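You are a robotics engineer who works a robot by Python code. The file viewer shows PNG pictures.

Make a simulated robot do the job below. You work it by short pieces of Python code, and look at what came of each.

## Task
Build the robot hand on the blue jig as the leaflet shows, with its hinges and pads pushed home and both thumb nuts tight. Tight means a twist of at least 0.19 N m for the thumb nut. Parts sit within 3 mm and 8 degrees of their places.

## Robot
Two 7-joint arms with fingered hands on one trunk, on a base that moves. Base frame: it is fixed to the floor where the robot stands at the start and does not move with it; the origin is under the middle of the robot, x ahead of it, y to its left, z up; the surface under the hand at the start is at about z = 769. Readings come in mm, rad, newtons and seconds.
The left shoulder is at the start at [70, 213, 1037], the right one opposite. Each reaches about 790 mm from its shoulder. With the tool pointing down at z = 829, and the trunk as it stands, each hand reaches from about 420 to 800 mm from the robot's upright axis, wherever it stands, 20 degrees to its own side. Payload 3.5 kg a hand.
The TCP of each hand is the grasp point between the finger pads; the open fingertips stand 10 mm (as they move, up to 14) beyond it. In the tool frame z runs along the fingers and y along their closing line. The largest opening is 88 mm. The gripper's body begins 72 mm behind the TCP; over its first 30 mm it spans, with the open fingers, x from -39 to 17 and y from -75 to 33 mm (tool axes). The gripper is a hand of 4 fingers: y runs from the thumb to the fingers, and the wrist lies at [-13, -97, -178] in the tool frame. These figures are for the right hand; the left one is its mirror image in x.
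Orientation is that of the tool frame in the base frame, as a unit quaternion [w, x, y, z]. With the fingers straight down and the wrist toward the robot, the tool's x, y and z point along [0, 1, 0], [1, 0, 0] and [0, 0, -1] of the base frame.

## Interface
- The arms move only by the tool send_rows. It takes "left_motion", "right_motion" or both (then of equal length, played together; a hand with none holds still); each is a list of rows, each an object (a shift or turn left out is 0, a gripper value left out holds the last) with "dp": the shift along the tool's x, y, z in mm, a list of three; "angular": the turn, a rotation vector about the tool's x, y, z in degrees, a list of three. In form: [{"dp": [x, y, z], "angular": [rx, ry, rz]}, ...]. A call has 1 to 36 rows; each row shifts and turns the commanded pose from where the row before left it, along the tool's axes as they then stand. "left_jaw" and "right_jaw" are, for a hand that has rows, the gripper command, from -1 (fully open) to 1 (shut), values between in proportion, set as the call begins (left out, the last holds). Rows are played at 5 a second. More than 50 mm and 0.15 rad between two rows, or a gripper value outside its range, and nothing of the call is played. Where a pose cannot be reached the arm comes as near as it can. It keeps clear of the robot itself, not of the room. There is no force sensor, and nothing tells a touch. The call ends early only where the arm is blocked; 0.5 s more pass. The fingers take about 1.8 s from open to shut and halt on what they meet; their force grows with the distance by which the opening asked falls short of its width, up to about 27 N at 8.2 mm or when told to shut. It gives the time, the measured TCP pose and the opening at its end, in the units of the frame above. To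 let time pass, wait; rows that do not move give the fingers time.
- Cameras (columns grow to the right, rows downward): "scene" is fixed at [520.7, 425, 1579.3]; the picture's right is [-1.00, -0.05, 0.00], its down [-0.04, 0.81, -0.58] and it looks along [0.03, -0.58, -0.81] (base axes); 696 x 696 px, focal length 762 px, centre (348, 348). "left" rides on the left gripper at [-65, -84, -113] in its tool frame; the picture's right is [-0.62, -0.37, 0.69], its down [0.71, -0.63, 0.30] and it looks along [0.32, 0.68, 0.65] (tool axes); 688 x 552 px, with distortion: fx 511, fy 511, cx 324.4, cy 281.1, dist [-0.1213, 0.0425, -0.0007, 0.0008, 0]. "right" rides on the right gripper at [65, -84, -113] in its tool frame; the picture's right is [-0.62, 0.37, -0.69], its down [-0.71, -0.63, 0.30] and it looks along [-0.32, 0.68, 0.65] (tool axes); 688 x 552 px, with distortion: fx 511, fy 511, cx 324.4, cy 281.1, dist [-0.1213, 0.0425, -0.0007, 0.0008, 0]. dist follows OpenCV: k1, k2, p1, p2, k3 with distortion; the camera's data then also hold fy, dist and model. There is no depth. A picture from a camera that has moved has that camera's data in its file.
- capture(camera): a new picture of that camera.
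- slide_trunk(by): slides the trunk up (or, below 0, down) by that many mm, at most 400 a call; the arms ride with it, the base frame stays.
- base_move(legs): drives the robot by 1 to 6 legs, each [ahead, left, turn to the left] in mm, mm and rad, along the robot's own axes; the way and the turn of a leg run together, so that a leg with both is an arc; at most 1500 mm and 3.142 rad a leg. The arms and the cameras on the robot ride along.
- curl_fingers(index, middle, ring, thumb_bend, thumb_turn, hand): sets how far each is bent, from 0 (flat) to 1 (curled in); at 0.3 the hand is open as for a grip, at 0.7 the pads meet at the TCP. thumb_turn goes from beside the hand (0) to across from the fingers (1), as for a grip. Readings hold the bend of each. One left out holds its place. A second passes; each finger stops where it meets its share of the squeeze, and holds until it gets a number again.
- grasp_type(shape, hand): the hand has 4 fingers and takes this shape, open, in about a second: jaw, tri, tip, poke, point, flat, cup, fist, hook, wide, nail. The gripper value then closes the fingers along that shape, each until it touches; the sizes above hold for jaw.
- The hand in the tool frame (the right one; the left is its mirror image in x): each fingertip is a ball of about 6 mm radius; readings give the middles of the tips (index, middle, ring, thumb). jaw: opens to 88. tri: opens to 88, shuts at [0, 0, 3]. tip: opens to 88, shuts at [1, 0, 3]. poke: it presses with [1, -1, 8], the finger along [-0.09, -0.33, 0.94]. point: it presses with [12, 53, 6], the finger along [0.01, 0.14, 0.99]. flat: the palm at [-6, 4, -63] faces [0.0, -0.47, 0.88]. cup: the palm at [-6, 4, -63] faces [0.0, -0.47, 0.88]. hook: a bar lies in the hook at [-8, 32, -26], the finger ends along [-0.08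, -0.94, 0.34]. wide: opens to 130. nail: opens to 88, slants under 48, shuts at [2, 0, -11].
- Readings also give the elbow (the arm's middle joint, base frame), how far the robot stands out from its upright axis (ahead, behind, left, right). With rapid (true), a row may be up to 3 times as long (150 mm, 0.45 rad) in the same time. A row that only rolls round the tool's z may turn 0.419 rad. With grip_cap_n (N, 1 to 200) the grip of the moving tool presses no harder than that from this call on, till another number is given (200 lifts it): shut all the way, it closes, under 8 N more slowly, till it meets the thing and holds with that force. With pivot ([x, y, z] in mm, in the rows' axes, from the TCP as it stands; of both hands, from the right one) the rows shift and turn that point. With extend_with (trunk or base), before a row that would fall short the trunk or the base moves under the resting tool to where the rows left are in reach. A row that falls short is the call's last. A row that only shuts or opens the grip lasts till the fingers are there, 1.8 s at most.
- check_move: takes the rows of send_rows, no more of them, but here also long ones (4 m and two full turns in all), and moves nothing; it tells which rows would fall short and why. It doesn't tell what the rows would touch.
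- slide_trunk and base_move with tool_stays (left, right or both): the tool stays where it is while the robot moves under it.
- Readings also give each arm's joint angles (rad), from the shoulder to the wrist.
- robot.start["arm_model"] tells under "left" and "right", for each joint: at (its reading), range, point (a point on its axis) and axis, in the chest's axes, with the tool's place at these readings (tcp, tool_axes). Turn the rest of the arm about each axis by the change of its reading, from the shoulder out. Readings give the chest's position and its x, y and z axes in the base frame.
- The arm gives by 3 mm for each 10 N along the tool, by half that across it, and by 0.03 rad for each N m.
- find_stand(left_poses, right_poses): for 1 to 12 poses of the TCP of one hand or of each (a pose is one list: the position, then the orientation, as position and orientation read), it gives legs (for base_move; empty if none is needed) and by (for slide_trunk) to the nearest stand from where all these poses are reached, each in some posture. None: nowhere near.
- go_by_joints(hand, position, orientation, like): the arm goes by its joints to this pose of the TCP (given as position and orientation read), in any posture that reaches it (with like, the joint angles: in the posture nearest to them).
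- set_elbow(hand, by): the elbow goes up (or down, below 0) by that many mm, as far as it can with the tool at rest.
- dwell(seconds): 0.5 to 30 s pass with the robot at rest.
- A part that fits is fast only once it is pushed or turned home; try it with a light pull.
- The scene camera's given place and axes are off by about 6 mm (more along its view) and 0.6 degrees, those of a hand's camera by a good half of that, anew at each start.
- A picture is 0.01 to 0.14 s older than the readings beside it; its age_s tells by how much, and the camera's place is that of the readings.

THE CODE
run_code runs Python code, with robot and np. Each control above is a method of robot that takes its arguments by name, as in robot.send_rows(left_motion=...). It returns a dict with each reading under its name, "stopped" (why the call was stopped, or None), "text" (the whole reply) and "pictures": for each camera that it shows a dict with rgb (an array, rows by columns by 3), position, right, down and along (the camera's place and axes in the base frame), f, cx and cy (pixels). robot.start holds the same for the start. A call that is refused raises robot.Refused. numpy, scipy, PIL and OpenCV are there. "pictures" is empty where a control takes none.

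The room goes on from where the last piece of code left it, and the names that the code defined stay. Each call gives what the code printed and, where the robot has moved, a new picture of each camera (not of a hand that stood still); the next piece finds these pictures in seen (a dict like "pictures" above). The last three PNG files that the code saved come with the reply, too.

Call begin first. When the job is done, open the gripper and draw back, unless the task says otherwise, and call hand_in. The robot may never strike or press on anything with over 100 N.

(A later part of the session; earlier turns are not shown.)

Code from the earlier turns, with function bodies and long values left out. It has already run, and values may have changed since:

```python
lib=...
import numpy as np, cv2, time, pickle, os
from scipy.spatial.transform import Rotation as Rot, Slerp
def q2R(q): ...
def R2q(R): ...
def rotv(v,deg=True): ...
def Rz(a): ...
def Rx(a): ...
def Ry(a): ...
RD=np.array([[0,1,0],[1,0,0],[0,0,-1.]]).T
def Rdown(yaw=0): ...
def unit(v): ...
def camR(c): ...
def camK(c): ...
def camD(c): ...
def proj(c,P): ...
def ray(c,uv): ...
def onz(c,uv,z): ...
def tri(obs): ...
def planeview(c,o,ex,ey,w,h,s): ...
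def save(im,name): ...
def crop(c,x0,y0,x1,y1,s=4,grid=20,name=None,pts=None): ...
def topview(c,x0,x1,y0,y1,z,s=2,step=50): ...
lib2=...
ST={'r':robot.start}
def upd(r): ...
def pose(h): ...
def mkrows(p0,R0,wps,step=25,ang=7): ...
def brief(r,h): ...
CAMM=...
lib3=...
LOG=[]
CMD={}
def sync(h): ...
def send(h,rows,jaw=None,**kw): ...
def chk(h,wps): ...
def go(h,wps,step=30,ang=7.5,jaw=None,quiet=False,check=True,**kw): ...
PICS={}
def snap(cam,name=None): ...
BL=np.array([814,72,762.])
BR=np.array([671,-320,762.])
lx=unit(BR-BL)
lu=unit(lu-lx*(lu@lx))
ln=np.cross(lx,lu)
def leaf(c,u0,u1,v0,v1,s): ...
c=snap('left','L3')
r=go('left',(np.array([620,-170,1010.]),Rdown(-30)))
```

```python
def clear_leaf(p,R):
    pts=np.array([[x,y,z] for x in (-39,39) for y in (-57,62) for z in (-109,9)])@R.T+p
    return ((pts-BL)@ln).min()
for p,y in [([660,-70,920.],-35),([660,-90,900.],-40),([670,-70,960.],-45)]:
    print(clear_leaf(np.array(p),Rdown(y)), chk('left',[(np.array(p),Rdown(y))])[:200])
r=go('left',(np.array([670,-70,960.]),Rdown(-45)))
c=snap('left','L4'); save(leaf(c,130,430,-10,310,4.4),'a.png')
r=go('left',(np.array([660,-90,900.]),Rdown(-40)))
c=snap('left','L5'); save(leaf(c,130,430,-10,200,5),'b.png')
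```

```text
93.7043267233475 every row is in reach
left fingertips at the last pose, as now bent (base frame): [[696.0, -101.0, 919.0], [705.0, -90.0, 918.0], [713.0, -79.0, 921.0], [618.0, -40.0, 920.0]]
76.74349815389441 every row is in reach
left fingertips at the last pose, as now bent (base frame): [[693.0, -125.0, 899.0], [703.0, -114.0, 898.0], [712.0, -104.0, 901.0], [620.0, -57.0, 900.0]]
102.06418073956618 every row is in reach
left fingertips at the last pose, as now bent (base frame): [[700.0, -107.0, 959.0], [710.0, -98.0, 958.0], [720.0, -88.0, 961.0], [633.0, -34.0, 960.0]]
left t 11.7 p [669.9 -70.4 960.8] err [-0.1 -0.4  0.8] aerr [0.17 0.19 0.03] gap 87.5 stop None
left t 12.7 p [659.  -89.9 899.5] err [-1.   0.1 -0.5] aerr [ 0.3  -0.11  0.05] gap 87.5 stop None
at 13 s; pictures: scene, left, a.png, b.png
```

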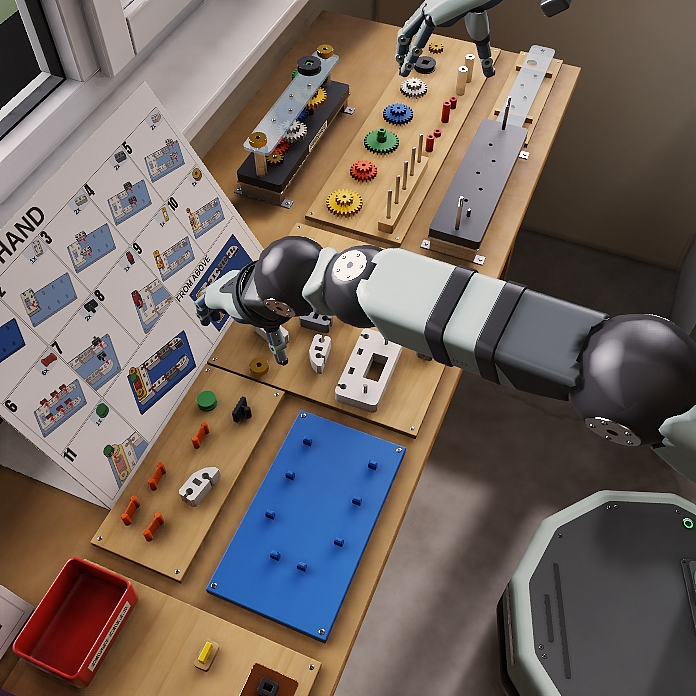

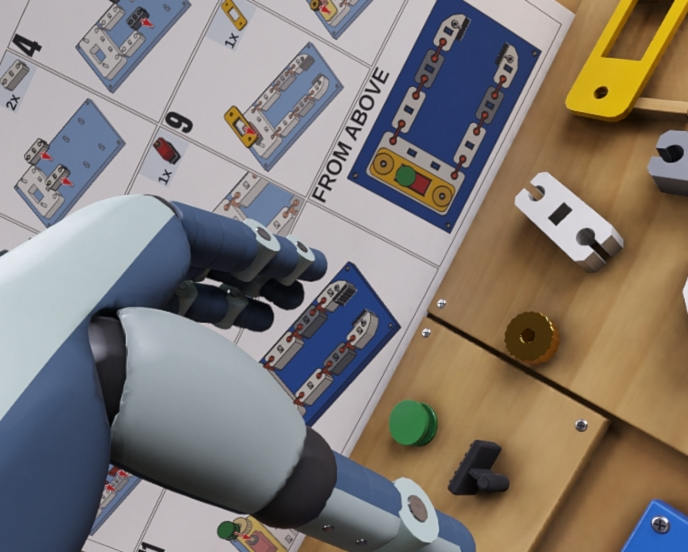

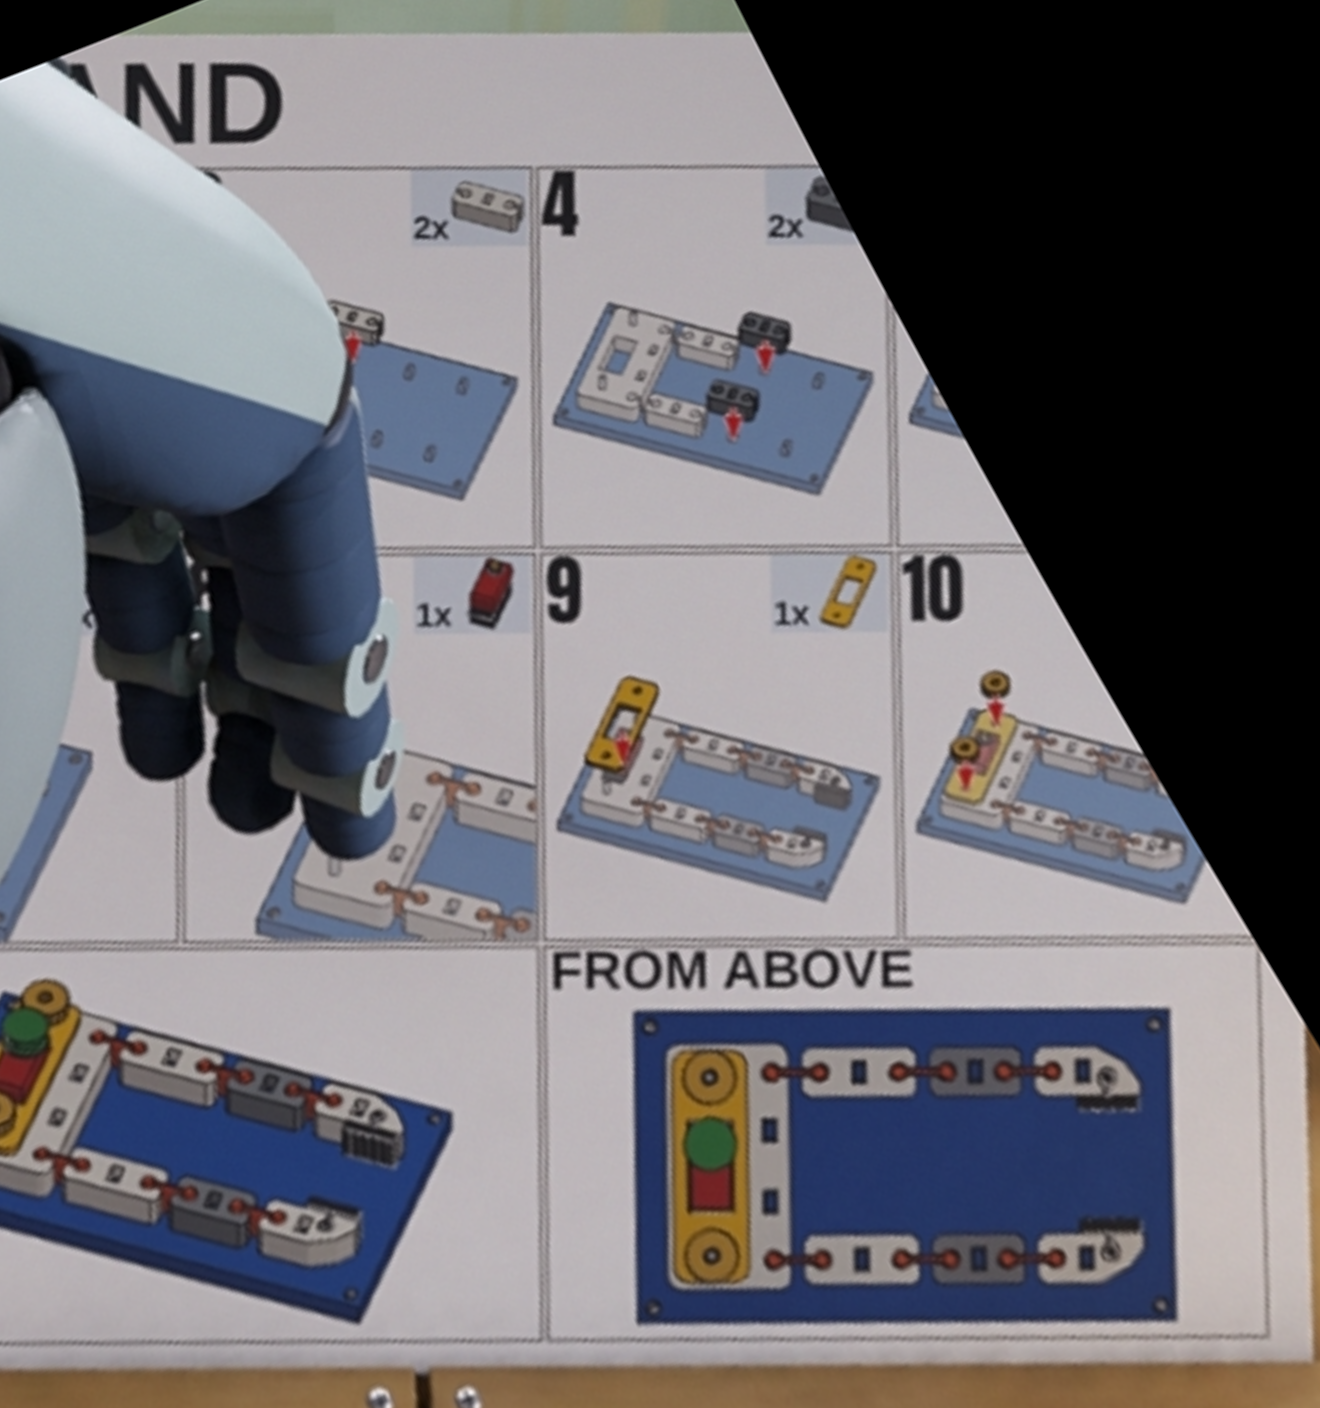

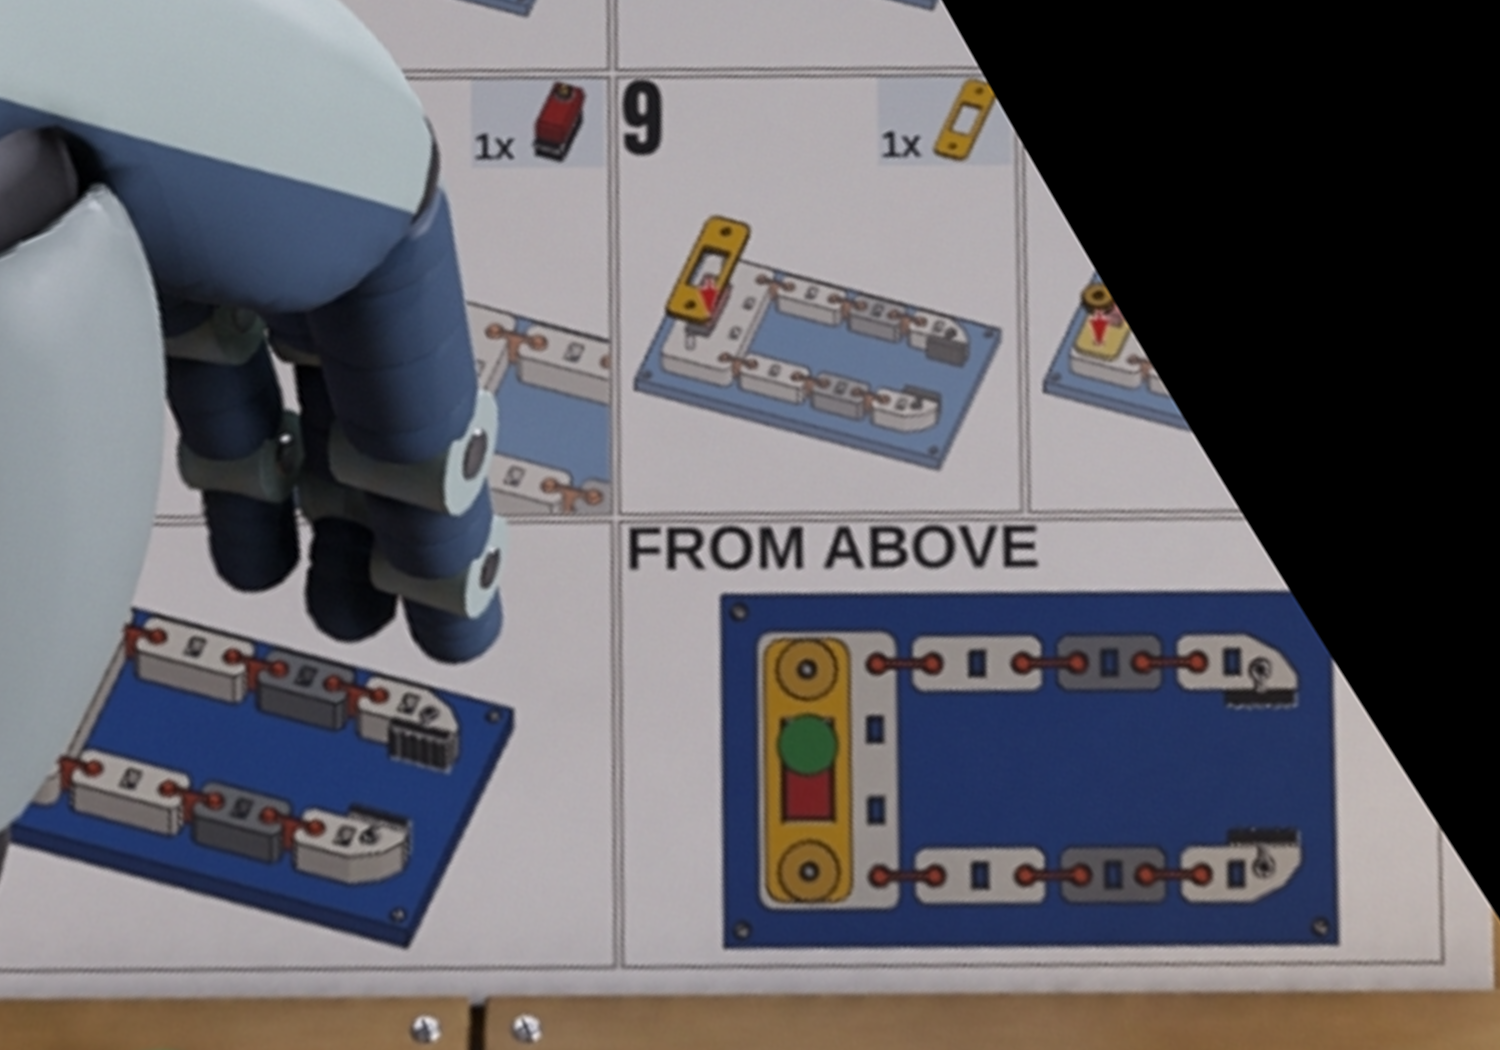

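```python
r=go('left',(np.array([580,70,900.]),Rdown(-20)))
print(r['text'])
t0=time.time()
def yawscan(h,p,y0,ys):
    out=[]
    for y in ys:
        n=int(abs(y-y0)//40)+1
        wps=[(np.array(p,float),Rdown(y0+(y-y0)*i/n)) for i in range(n+1)]
        t=chk(h,wps); out.append((y,'ok' if t.startswith('every') else t.split('\n')[0][:230]))
    return out
for o in yawscan('left',[610,150,800],-20,[-150,-130,-110,-90,30,70,100]): print(o)
for o in yawscan('left',[520,-130,800],-20,[-110,-60,-13,10,30,70]): print(o)
print(time.time()-t0)
```

```text
left t 14.4 p [578.4  68.9 900.7] err [-1.6 -1.1  0.7] aerr [ 0.16 -0.03 -0.27] gap 87.5 stop None
t: 14.4
left_position: [578.4, 68.9, 900.7]
left_orientation: [-0.001, 0.821, 0.572, 0.001]
left_finger_gap: 87.5
left_shape: jaw
left_bend: [0.3, 0.3, 0.3, 0.3, 0.97]
left_fingertips: [[-5.4, 48.5, 2.5], [8.8, 50.2, 3.0], [23.2, 50.1, -0.2], [-0.5, -50.0, 1.0]]
left_joint angles: [2.456, 0.098, 0.463, 1.691, 0.267, -0.164, -0.3]
left_elbow: [276.9, 229.1, 1246.5]
right_position: [447.7, -379.4, 1049.9]
right_orientation: [0.0, 0.707, 0.707, 0.001]
right_finger_gap: 87.7
right_shape: jaw
right_bend: [0.3, 0.3, 0.3, 0.3, 0.97]
right_fingertips: [[5.6, 49.5, 2.2], [-8.9, 49.6, 3.2], [-23.3, 50.0, 0.3], [0.2, -50.0, 1.0]]
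right_joint angles: [2.859, -0.112, -0.963, 1.883, -0.89, -0.454, -0.161]
right_elbow: [166.5, -202.9, 1316.8]
left joints allow a turn about the tool's z of: [1.745, -1.047]
trunk travel left (down, up): [-600.0, 240.0]
robot x, y, heading: [-0.6, 3.1, 0.004]
stands out: [645.0, 265.0, 290.0, 434.0]
chest position: [3.3, -0.5, 1036.8]
chest axes: [[1.0, 0.0, -0.0032], [0.0, 1.0, 0.0008], [0.0032, -0.0008, 1.0]]
(-150, 'left hand would fall short: row 19, 20, 21, 22, 23 (row 19: the arm is stretched; short by 1.0 mm and 0.105 rad; no clear posture reaches the last pose from here; it does with the base 100.0 mm ahead and 0.0 to the left; it does w')
(-130, 'left hand would fall short: row 17, 18 (row 17: the arm is stretched; short by 1.0 mm and 0.122 rad; no clear posture reaches the last pose from here; it does with the base 100.0 mm ahead and 0.0 to the left; it does with the tool')
(-110, 'ok')
(-90, 'ok')
(30, 'ok')
(70, 'ok')
(100, 'left hand would fall short: row 17, 18, 19 (row 17: joint 2 at its end (1 is at the shoulder); short by 0.0 mm and 0.052 rad; another posture of the arm reaches the last pose; with extend_with the robot looks for a place from whic')
(-110, 'ok')
(-60, 'ok')
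(-13, 'ok')
(10, 'ok')
(30, 'left hand would fall short: row 12, 13, 14 (row 12: joint 2, 5 at its end (1 is at the shoulder); short by 0.0 mm and 0.087 rad; another posture of the arm reaches the last pose; with extend_with the robot looks for a place from w')
(70, 'left hand would fall short: row 11, 12, 13, 14, 15, 16, 17, 18 (row 11: joint 2, 5 at its end (1 is at the shoulder); short by 2.0 mm and 0.07 rad; no clear posture reaches the last pose from here; it does with the base 0.0 mm ahe')
4.470184326171875
at 14 s; pictures: scene, left
```

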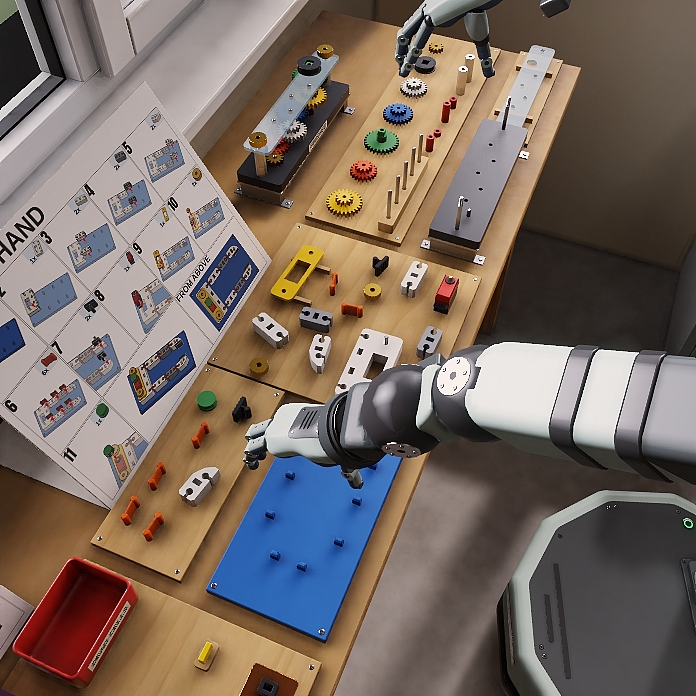

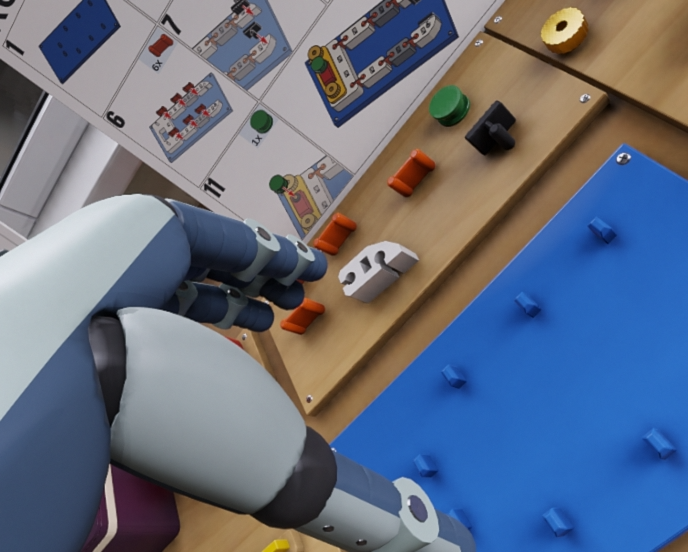

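```python
r=go('left',(np.array([560,120,950.]),Rdown(0)))
r=upd(robot.base_move(legs=[[0,0,-0.349]])); print(r['text'])
sync('left'); sync('right')
```

```text
left t 16.2 p [557.8 119.6 950.6] err [-2.2 -0.4  0.6] aerr [-0.08 -0.08 -0.32] gap 87.5 stop None
t: 17.8
left_position: [565.6, -67.8, 949.7]
left_orientation: [0.0, 0.816, 0.579, 0.0]
left_finger_gap: 87.5
left_shape: jaw
left_bend: [0.3, 0.3, 0.3, 0.3, 0.97]
left_fingertips: [[-5.4, 48.5, 2.5], [8.8, 50.2, 3.0], [23.2, 50.1, -0.2], [-0.5, -50.0, 1.0]]
left_joint angles: [2.641, 0.115, 0.463, 1.808, 0.475, -0.209, -0.01]
left_elbow: [298.8, 146.7, 1282.3]
right_position: [300.8, -505.6, 1050.4]
right_orientation: [0.001, 0.813, 0.582, 0.001]
right_finger_gap: 87.7
right_shape: jaw
right_bend: [0.3, 0.3, 0.3, 0.3, 0.97]
right_fingertips: [[5.6, 49.5, 2.2], [-8.9, 49.6, 3.2], [-23.3, 50.0, 0.3], [0.2, -50.0, 1.0]]
right_joint angles: [2.859, -0.112, -0.963, 1.883, -0.89, -0.454, -0.161]
right_elbow: [93.4, -245.9, 1318.3]
trunk travel left (down, up): [-599.0, 241.0]
robot x, y, heading: [-1.7, 0.5, -0.326]
stands out: [621.0, 265.0, 294.0, 433.0]
chest position: [2.8, -0.7, 1036.8]
chest axes: [[0.9462, -0.3236, -0.0028], [0.3236, 0.9462, 0.0001], [0.0027, -0.001, 1.0]]
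at 18 s; pictures: scene, right, left
```

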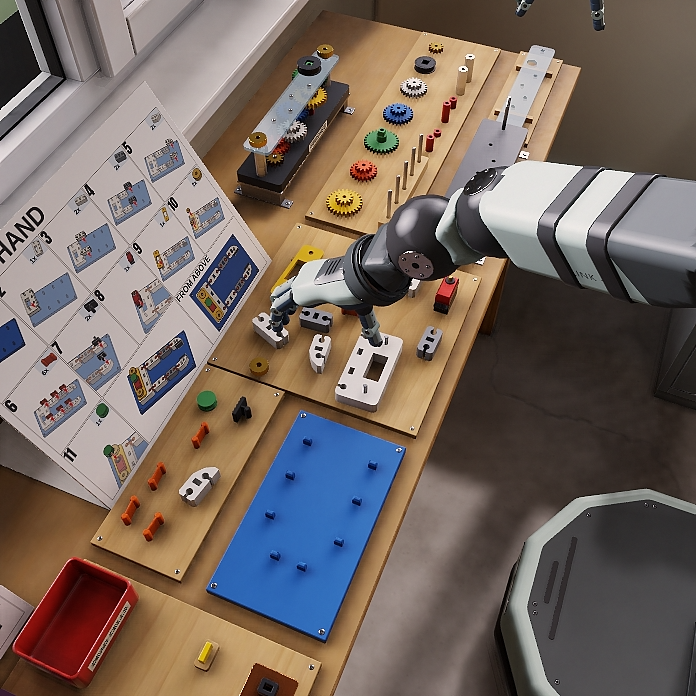

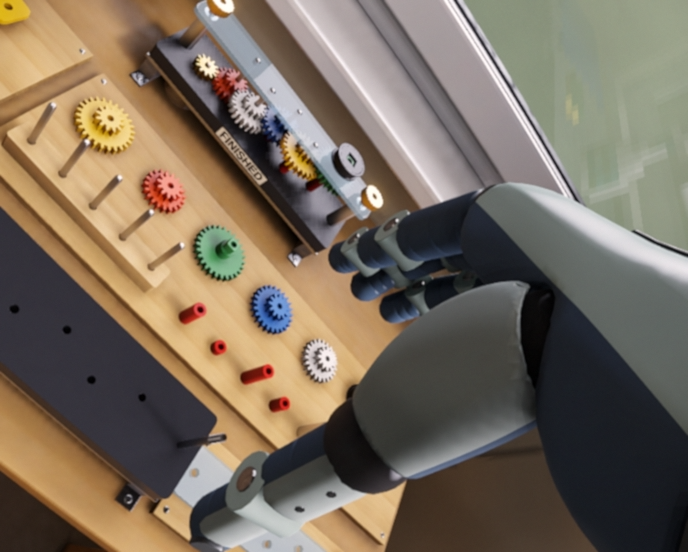

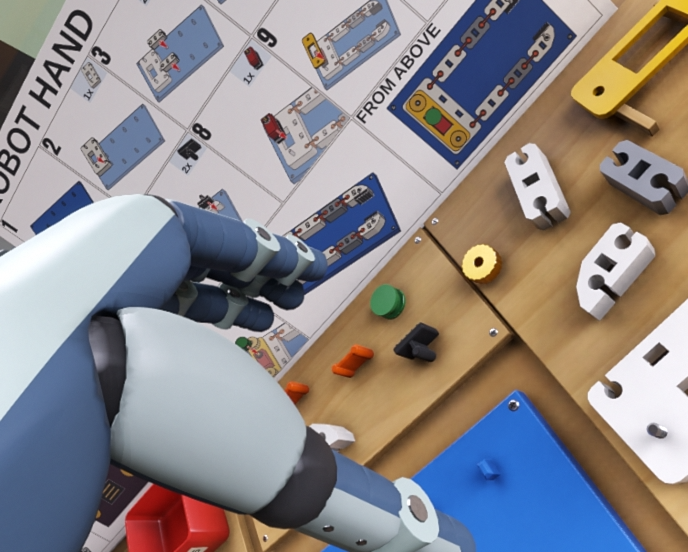

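```python
lib4 = r'''
FR=Rz(20)
def pose(h,r=None):
    r=r or ST['r']; return FR@np.array(r[h+'_position'],float), FR@q2R(r[h+'_orientation'])
def tof(c):
    c=dict(c)
    for k in ('position','right','down','along'): c[k]=FR@np.array(c[k],float)
    return c
def snap(cam,name=None):
    c=tof(robot.capture(camera=cam)['pictures'][cam]); c['cam']=cam; c['reading']={k:v for k,v in ST['r'].items() if k!='pictures'}
    c['cmd']=dict(CMD); c['raw']=(c['position'].copy(),camR(c))
    if 'fixcam' in globals(): c=fixcam(c)
    if name: PICS[name]=c
    return c
def P(x,y,z,yaw=0): return (np.array([x,y,z],float),Rdown(yaw))
def shape(s,h='left'): return upd(robot.grasp_type(shape=s,hand=h))
def jaw(h,v,n=1,**kw):
    r=upd(robot.send_rows(**{h+'_motion':[{'dp':[0,0,0]}]*n,h+'_jaw':float(v)},**kw)); return r
def tile(ims,n):
    ims=list(ims); H=max(i.shape[0] for i in ims); W=max(i.shape[1] for i in ims)
    ims=[np.pad(i,((0,H-i.shape[0]),(0,W-i.shape[1]),(0,0))) for i in ims]
    while len(ims)%n: ims.append(np.zeros_like(ims[0]))
    return np.vstack([np.hstack(ims[i:i+n]) for i in range(0,len(ims),n)])
'''
exec(lib4); open('/workdir/lib.py','w').write(lib+lib2+lib3+lib4)
for k in list(PICS):
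    PICS[k]=tof(PICS[k]); PICS[k]['raw']=(PICS[k]['position'].copy(),camR(PICS[k]))
sync('left'); sync('right')
r=go('left',P(520,250,900,0))
ims=[]
for s,j in [('flat',None),('poke',None),('tip',-1),('tip',0.5),('nail',0.4),('nail',1),('tri',0.5),('jaw',0.5),('point',None)]:
    r=shape(s)
    if j is not None: r=jaw('left',j)
    print(s,j,r['left_finger_gap'],r['left_bend'],r['left_fingertips'])
    c=snap('left','sh_%s_%s'%(s,j)); ims.append(cv2.resize(c['rgb'],None,fx=.75,fy=.75,interpolation=cv2.INTER_AREA))
save(tile(ims,3),'a.png')
```

```text
left t 19.4 p [516.12 251.17 899.  ] err [-3.88  1.17 -1.  ] aerr [0.   0.   0.37] gap 87.5 stop None
flat None 0.0 [0.03, 0.03, 0.03, 0.71, 0.17] [[-8.4, 77.0, -15.6], [9.2, 85.3, -12.1], [26.8, 79.4, -17.2], [-39.7, 42.9, -37.5]]
poke None 0.0 [0.7, 0.91, 0.91, 1.0, 0.91] [[-2.1, 2.0, 2.7], [7.6, -3.5, -37.5], [21.0, -6.2, -41.1], [-11.5, 1.2, -31.1]]
tip -1 75.7 [0.31, 0.93, 0.95, 0.36, 0.98] [[-0.4, 49.9, 1.9], [7.3, -3.1, -40.8], [21.5, -6.2, -46.1], [0.2, -50.2, 1.4]]
tip 0.5 22.0 [0.59, 0.93, 0.95, 0.6, 1.0] [[0.0, 17.1, 2.9], [7.3, -3.1, -40.8], [20.7, -5.7, -47.6], [0.2, -17.9, 2.8]]
nail 0.4 27.2 [0.69, 0.93, 0.95, 0.5, 1.0] [[-0.8, 18.7, -11.1], [7.3, -3.1, -40.8], [20.7, -5.7, -47.6], [-1.0, -20.3, -11.2]]
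nail 1 0.0 [0.76, 0.93, 0.95, 0.54, 1.0] [[-4.1, 3.1, -9.4], [7.3, -3.1, -40.8], [20.7, -5.7, -47.6], [-1.8, -5.7, -11.5]]
tri 0.5 22.8 [0.62, 0.61, 0.95, 0.59, 1.0] [[-6.4, 14.9, 3.5], [6.8, 16.0, 3.5], [21.5, -5.9, -47.2], [-0.9, -14.4, 1.9]]
jaw 0.5 20.8 [0.62, 0.6, 0.6, 0.61, 1.0] [[-4.8, 14.1, 3.0], [9.1, 16.7, 3.7], [23.1, 16.9, 1.2], [-0.1, -15.2, 1.5]]
point None 0.1 [0.28, 0.96, 0.96, 0.0, 0.34] [[-11.9, 54.0, -1.3], [8.3, -5.0, -42.7], [20.7, -8.9, -48.7], [-19.9, 32.4, -20.6]]
at 42 s; pictures: scene, left, a.png
```

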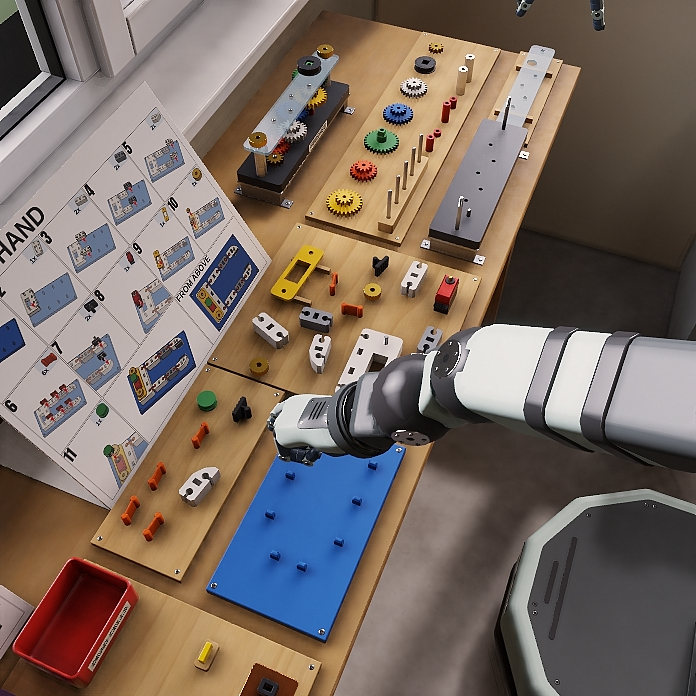

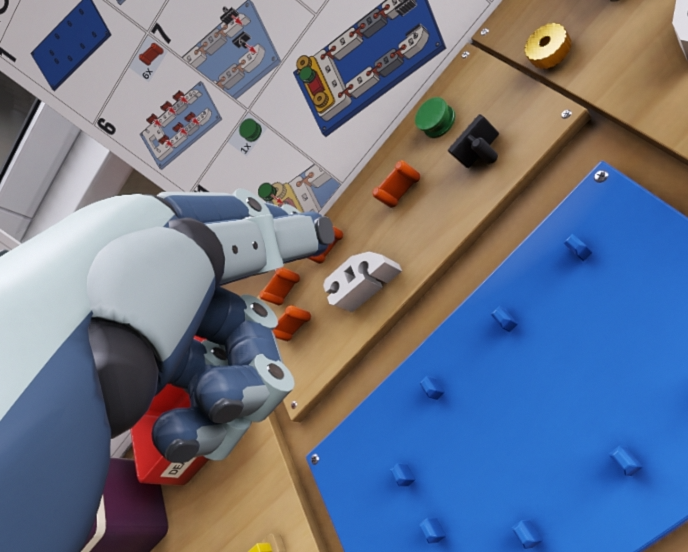

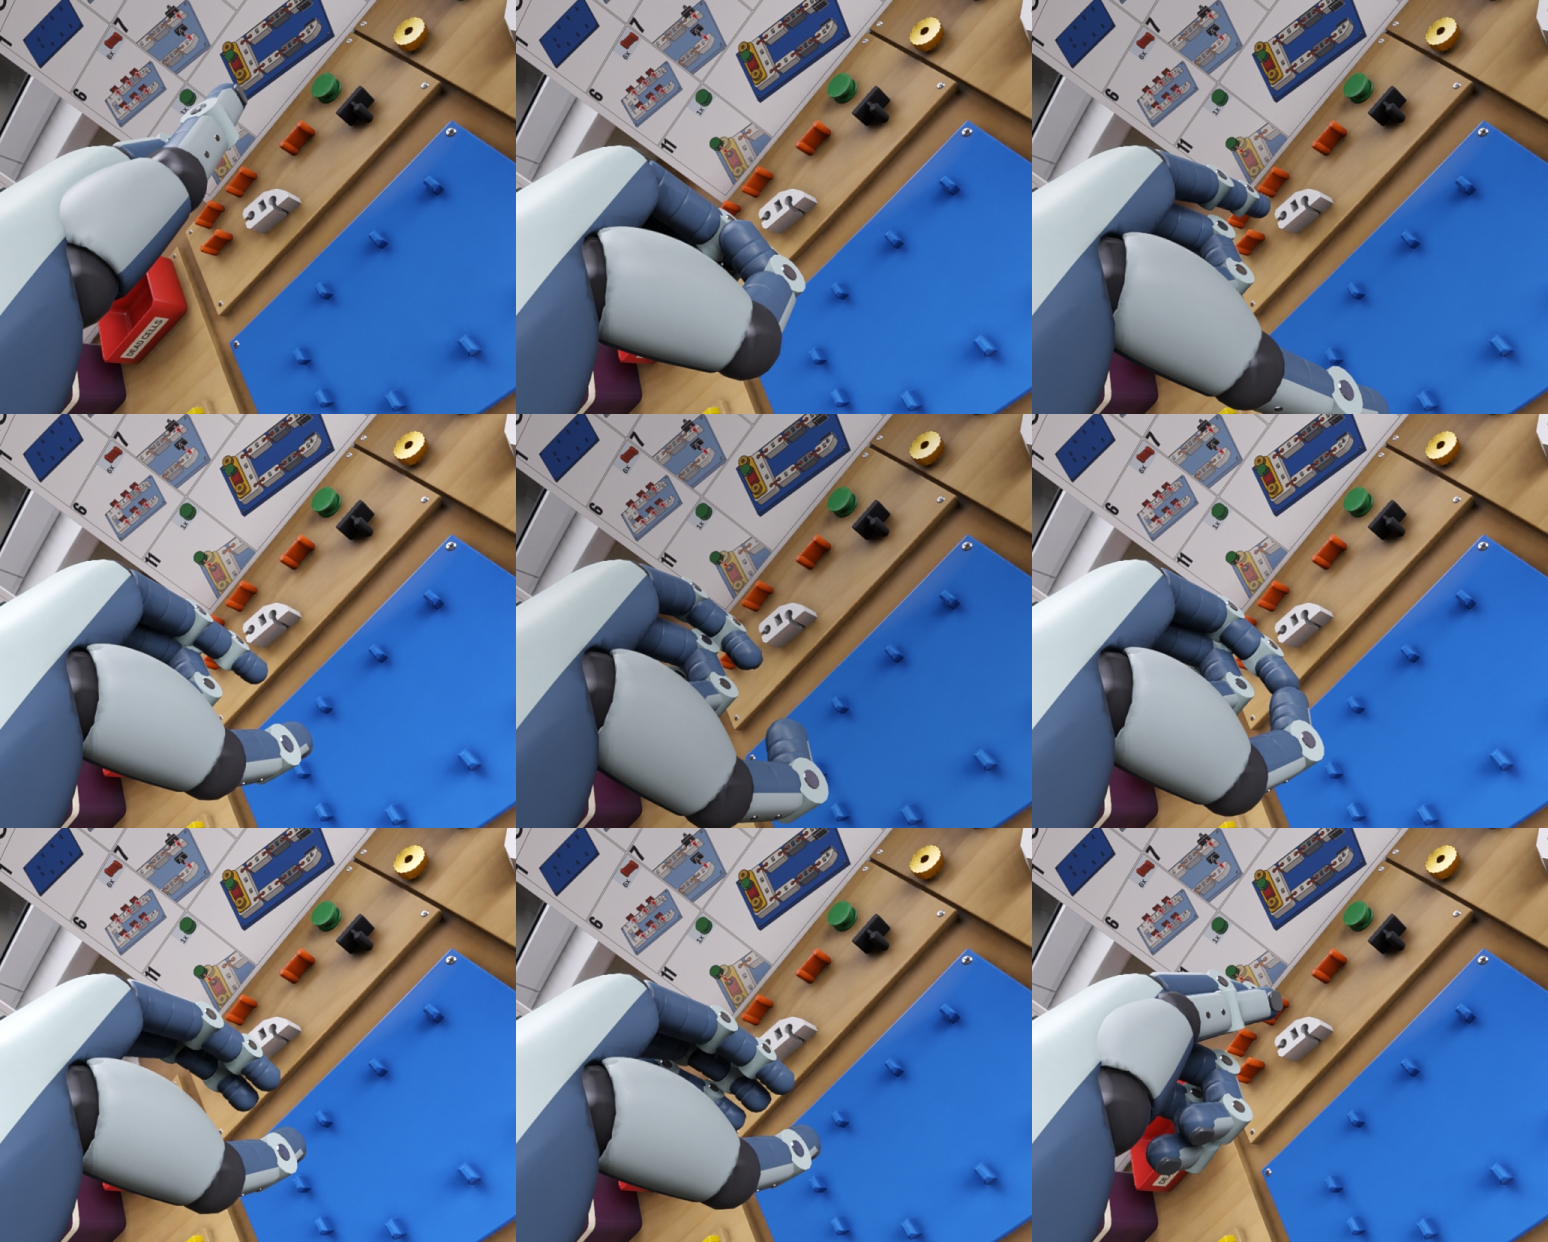

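```python
def lookpose(h,target,R,dist,uv=(480,280)):
    t,M=CAMM[h]; d=unit([(uv[0]-324.4)/511,(uv[1]-281.1)/511,1]); dw=R@M@d
    return (np.array(target,float)-dw*dist-R@t,R)
plan=[]
for tg,yaw,tx,ty,d in [((520,320,769),0,0,0,230),((520,210,769),0,0,0,230),((520,260,769),-45,0,0,250),((520,320,769),-90,0,0,230),((520,220,769),-90,0,0,230),
   ((660,300,769),-60,0,0,230),((660,310,769),0,0,0,230),((660,190,769),0,0,0,230),((660,250,769),35,0,0,250),((520,280,769),45,0,0,240),
   ((520,260,769),0,-15,20,260),((540,260,769),0,12,-12,270),((660,250,769),-10,-15,20,240),
   ((640,70,769),0,0,0,230),((530,70,769),0,0,0,230),((530,-60,769),0,0,0,240),((640,-50,769),-10,0,0,240),((640,0,769),-45,0,0,250),((530,-30,769),-50,0,0,240),((560,60,769),-90,0,0,240),
   ((590,50,769),25,0,0,250),((590,0,769),-10,-15,20,270),((590,120,769),-20,12,-12,300),((590,130,769),-20,-10,10,360)]:
    R=Rz(yaw)@Rx(tx)@Ry(ty)@RD
    plan.append(lookpose('left',tg,R,d))
for i,w in enumerate(plan):
    t=chk('left',[w])
    if not t.startswith('every'): print(i,'skip',t[:150]); continue
    if w[0][2]<845: print(i,'low',w[0]); continue
    go('left',w,check=False); c=snap('left','s%02d'%i)
    p,R=pose('left'); print('   cam in tool',R.T@(c['position']-p), np.degrees(Rot.from_matrix(R.T@camR(c)@CAMM['left'][1].T).as_rotvec()))
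ks=[k for k in PICS if k[0]=='s' and k[1].isdigit()]
save(tile([cv2.resize(PICS[k]['rgb'],None,fx=.5,fy=.5,interpolation=cv2.INTER_AREA) for k in ks],5),'a.png'); print(ks)
```

```text
left t 44.1 p [477.89 357.08 845.8 ] err [-0.12  1.54 -0.36] aerr [0.   0.   0.46] gap 80.5 stop None
   cam in tool [ -63.83  -84.2  -112.6 ] [ 0.08 -0.02 -0.01]
left t 45.5 p [475.75 246.59 845.1 ] err [-2.25  1.04 -1.06] aerr [0.   0.   0.46] gap 80.5 stop None
   cam in tool [ -64.34  -82.64 -112.6 ] [ 0.08 -0.11  0.03]
left t 47.3 p [506.08 321.16 862.1 ] err [ 0.19  0.39 -0.6 ] aerr [ 0.22 -0.13  0.07] gap 80.5 stop None
   cam in tool [ -64.77  -85.52 -113.49] [-0.01 -0.15 -0.04]
left t 49.1 p [556.28 363.05 845.5 ] err [ 0.73  1.06 -0.66] aerr [ 0.27 -0.19  0.08] gap 80.5 stop None
   cam in tool [ -66.45  -85.97 -112.92] [-0.05 -0.03 -0.06]
left t 50.5 p [555.24 262.11 845.8 ] err [-0.31  0.12 -0.36] aerr [0.23 0.04 0.19] gap 80.5 stop None
   cam in tool [ -66.34  -84.67 -112.12] [-0.04  0.02 -0.1 ]
5 skip left hand would fall short: row 4 (row 4: the arm is stretched; short by 29.0 mm and 0.105 rad; no clear posture reaches the last pose from here; it d
left t 53.3 p [616.64 345.44 847.6 ] err [-1.37 -0.11  1.44] aerr [ 0.22 -0.29  0.3 ] gap 80.5 stop None
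   cam in tool [ -63.34  -84.09 -113.27] [ 0.02 -0.07 -0.04]
left t 54.6 p [619.11 228.42 844.6 ] err [ 1.1   2.88 -1.56] aerr [ 0.12 -0.23  0.3 ] gap 80.5 stop None
   cam in tool [ -64.86  -84.38 -113.67] [-0.04  0.06  0.  ]
left t 56.2 p [599.14 246.16 865.1 ] err [ 1.43 -0.49  2.4 ] aerr [-0.14 -0.07  0.11] gap 80.5 stop None
   cam in tool [ -65.23  -84.18 -113.19] [-0.12 -0.05 -0.16]
left t 57.7 p [461.22 267.8  852.6 ] err [-0.98 -2.87 -1.83] aerr [-0.14 -0.09  0.32] gap 80.5 stop None
   cam in tool [ -63.84  -83.01 -112.57] [ 0.02 -0.04  0.02]
left t 59.6 p [500.39 319.83 871.2 ] err [ 0.42 -0.76 -1.45] aerr [-0.27  0.01 -0.01] gap 80.5 stop None
   cam in tool [ -64.51  -85.84 -112.61] [-0.15 -0.07 -0.09]
left t 61.3 p [454.5  270.78 868.3 ] err [-0.08  0.67  0.5 ] aerr [ 0.15 -0.22  0.25] gap 80.5 stop None
   cam in tool [ -65.04  -83.29 -111.92] [ 0.02 -0.03 -0.  ]
left t 63.5 p [655.22 311.38 851.7 ] err [ 0.29  1.51 -1.66] aerr [-0.29  0.12 -0.02] gap 80.5 stop None
   cam in tool [ -64.21  -83.4  -111.64] [ 0.07  0.02 -0.11]
left t 66.0 p [600.31 103.78 843.4 ] err [ 2.3  -1.77 -2.76] aerr [-0.09  0.07 -0.11] gap 80.5 stop None
   cam in tool [ -64.41  -84.81 -112.6 ] [ 0.13  0.1  -0.24]
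left t 67.8 p [488.89 107.28 846.2 ] err [0.88 1.73 0.04] aerr [-0.03  0.16  0.37] gap 80.5 stop None
   cam in tool [ -64.68  -83.86 -111.84] [-0.04  0.1   0.02]
left t 69.4 p [482.43 -25.54 854.1 ] err [-0.1   0.19 -0.33] aerr [-0.03  0.16  0.37] gap 80.5 stop None
   cam in tool [ -66.47  -84.71 -112.03] [ 0.03 -0.01 -0.1 ]
left t 70.7 p [601.19  -5.94 849.3 ] err [ 1.99  2.07 -5.13] aerr [0.07 0.09 0.1 ] gap 80.5 stop None
   cam in tool [ -64.68  -84.99 -113.22] [-0.03 -0.09 -0.07]
left t 72.2 p [627.76  62.26 863.3 ] err [1.88 1.5  0.6 ] aerr [-0.04 -0.16 -0.04] gap 80.5 stop None
   cam in tool [ -66.06  -86.59 -112.21] [0.03 0.07 0.09]
left t 73.5 p [524.52  29.26 855.8 ] err [-1.21  0.87  1.37] aerr [0.04 0.16 0.28] gap 80.5 stop None
   cam in tool [ -63.92  -83.09 -112.6 ] [-0.1  -0.1   0.05]
left t 75.2 p [594.36 106.08 854.5 ] err [ 0.1  -1.39  0.07] aerr [ 0.04 -0.23  0.08] gap 80.5 stop None
   cam in tool [ -65.5   -84.88 -112.1 ] [-0.02 -0.09 -0.08]
left t 79.0 p [527.29  57.62 861.9 ] err [-0.78  0.1  -0.8 ] aerr [-0.36  0.03  0.43] gap 80.5 stop None
   cam in tool [ -65.5   -82.96 -112.78] [ 0.02  0.15 -0.1 ]
left t 80.6 p [579.35  65.18 882.8 ] err [0.61 0.38 0.51] aerr [0.13 0.07 0.01] gap 80.5 stop None
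   cam in tool [ -63.44  -83.57 -113.  ] [ 0.09 -0.05 -0.09]
left t 82.3 p [491.3  159.13 887.2 ] err [ 0.84  0.76 -0.19] aerr [ 0.22 -0.23  0.27] gap 80.5 stop None
   cam in tool [ -65.73  -84.53 -112.7 ] [ 0.12 -0.11 -0.15]
left t 83.8 p [532.69 208.57 964.8 ] err [-1.01  1.04  0.65] aerr [0.15 0.07 0.32] gap 80.5 stop None
   cam in tool [ -62.83  -85.82 -113.07] [-0.18 -0.06 -0.01]
['s00', 's01', 's02', 's03', 's04', 's06', 's07', 's08', 's09', 's10', 's11', 's12', 's13', 's14', 's15', 's16', 's17', 's18', 's19', 's20', 's21', 's22', 's23']
at 84 s; pictures: scene, left, a.png
```

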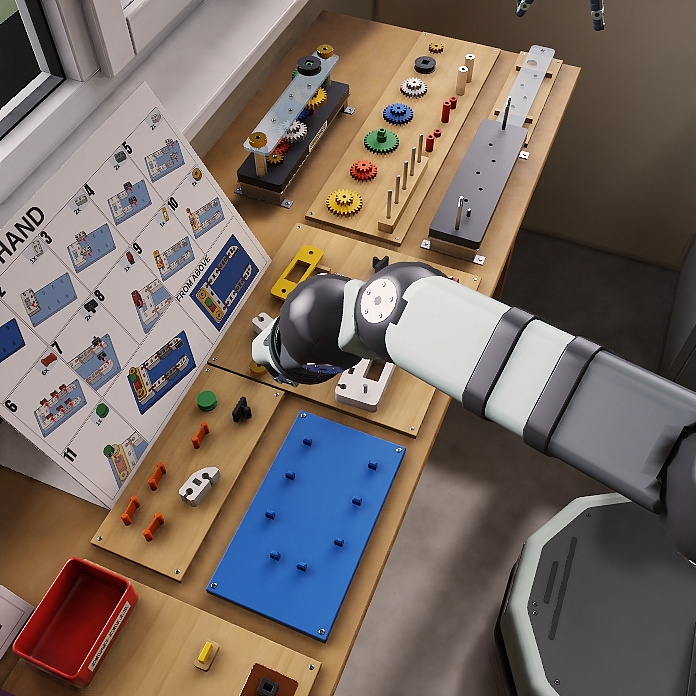

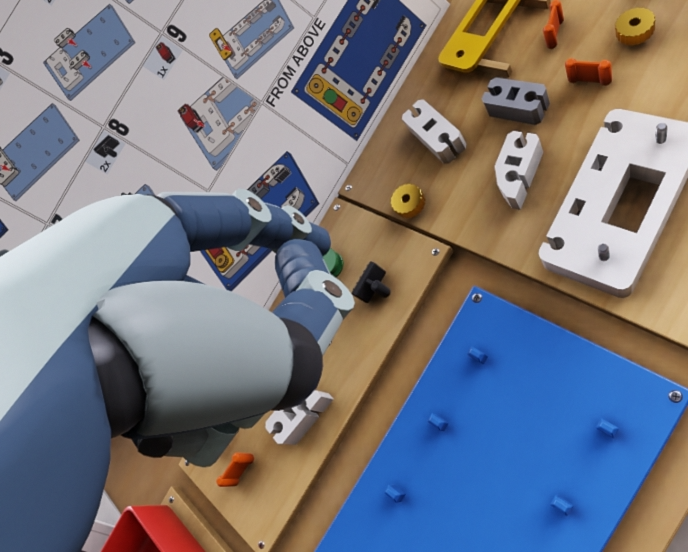

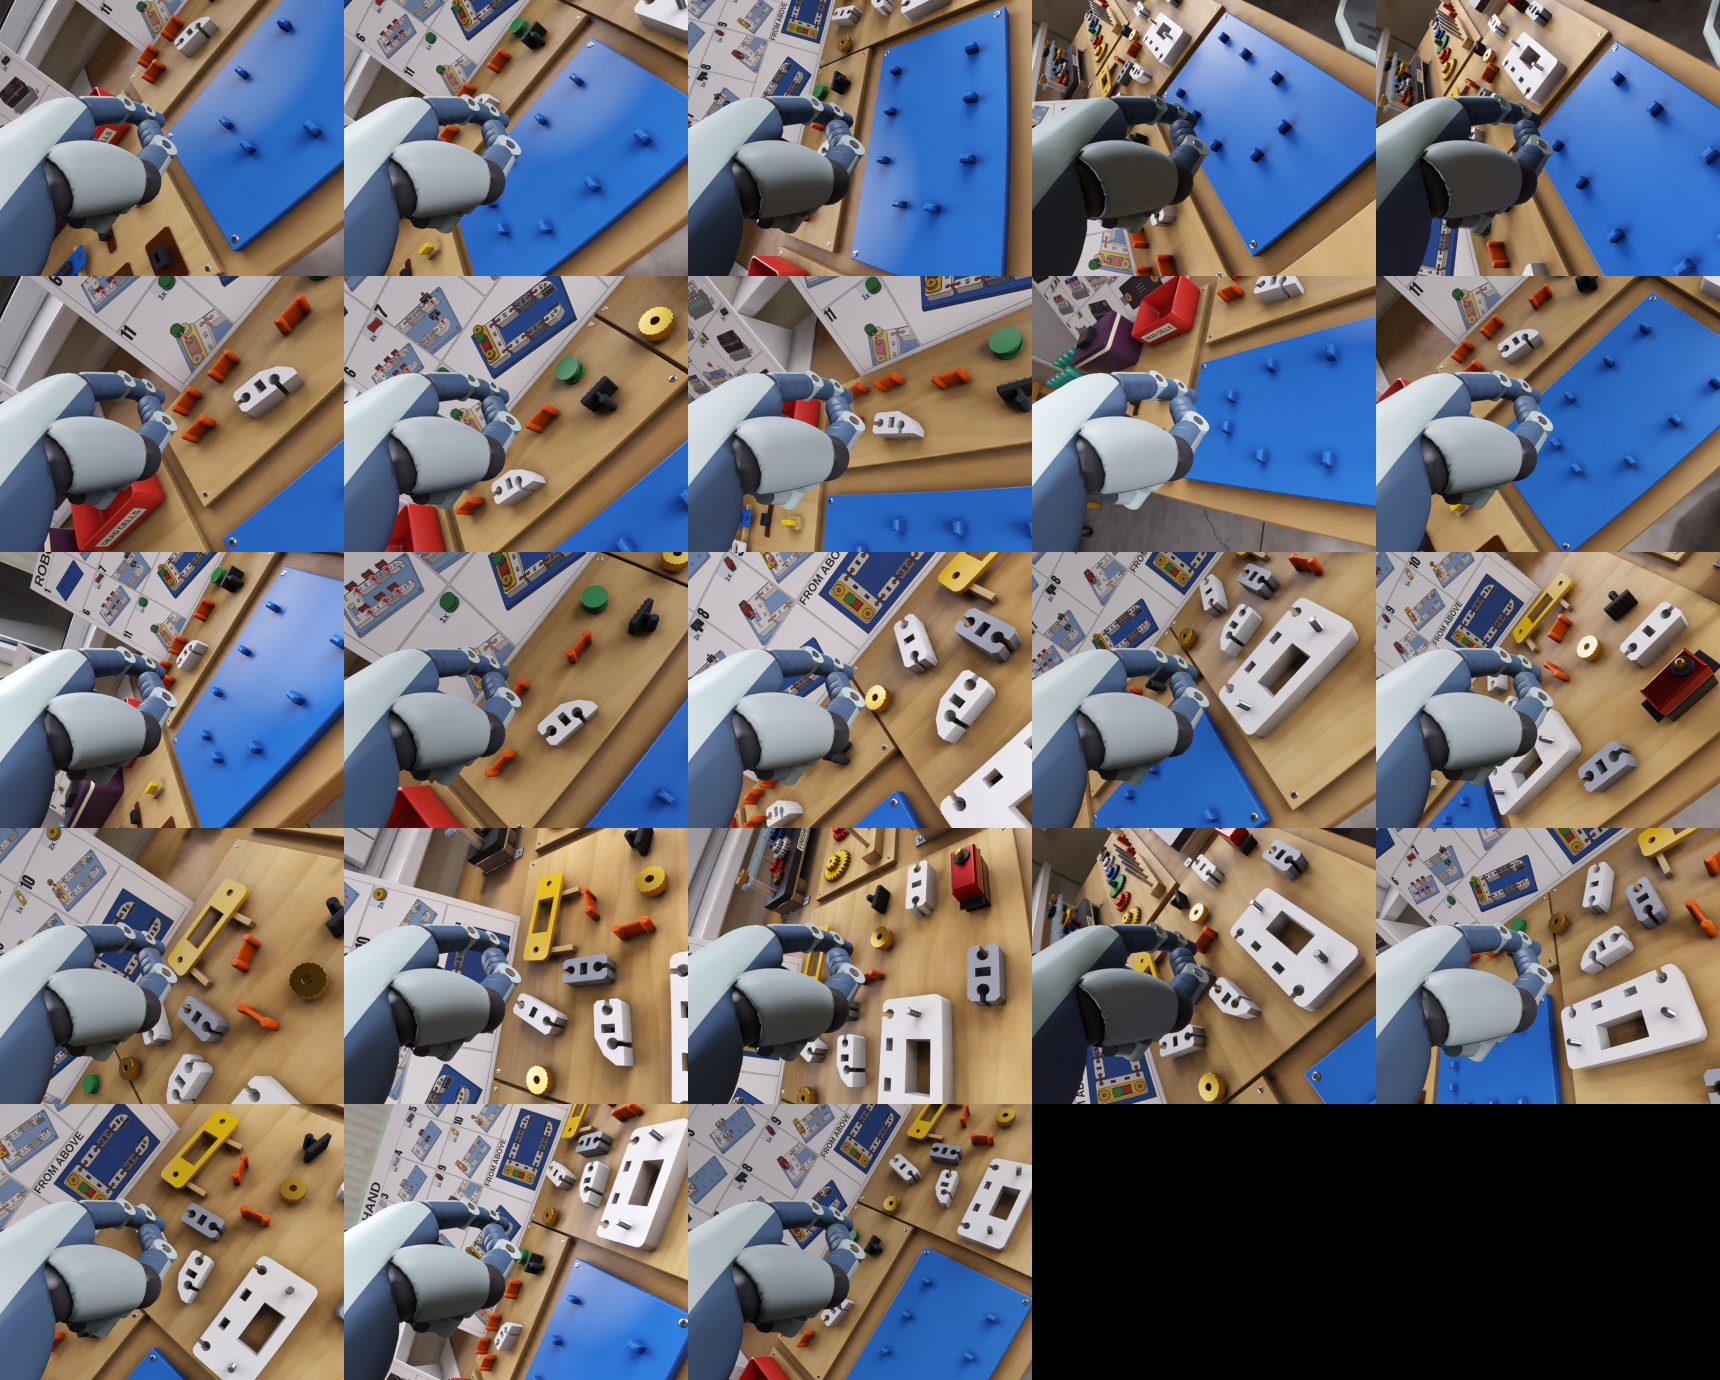

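```python
def around(k,Pw,r=30,s=4):
    c=PICS[k] if isinstance(k,str) else k; uv=proj(c,Pw); d=np.linalg.norm(np.array(Pw)-c['position']); h=r*511/d
    x0,y0=int(uv[0]-h),int(uv[1]-h)
    o=crop(c,x0,y0,uv[0]+h,uv[1]+h,s=s,grid=0)
    cv2.putText(o,str(k) if isinstance(k,str) else '',(5,15),0,.5,(255,255,0),1); return o
save(crop(PICS['s13'],330,0,688,552,3),'a.png')
save(crop(PICS['s15'],330,0,688,552,3),'b.png')
save(crop(PICS['s07'],330,30,688,500,3),'c.png')
```

```text
at 84 s; pictures: a.png, b.png, c.png
```

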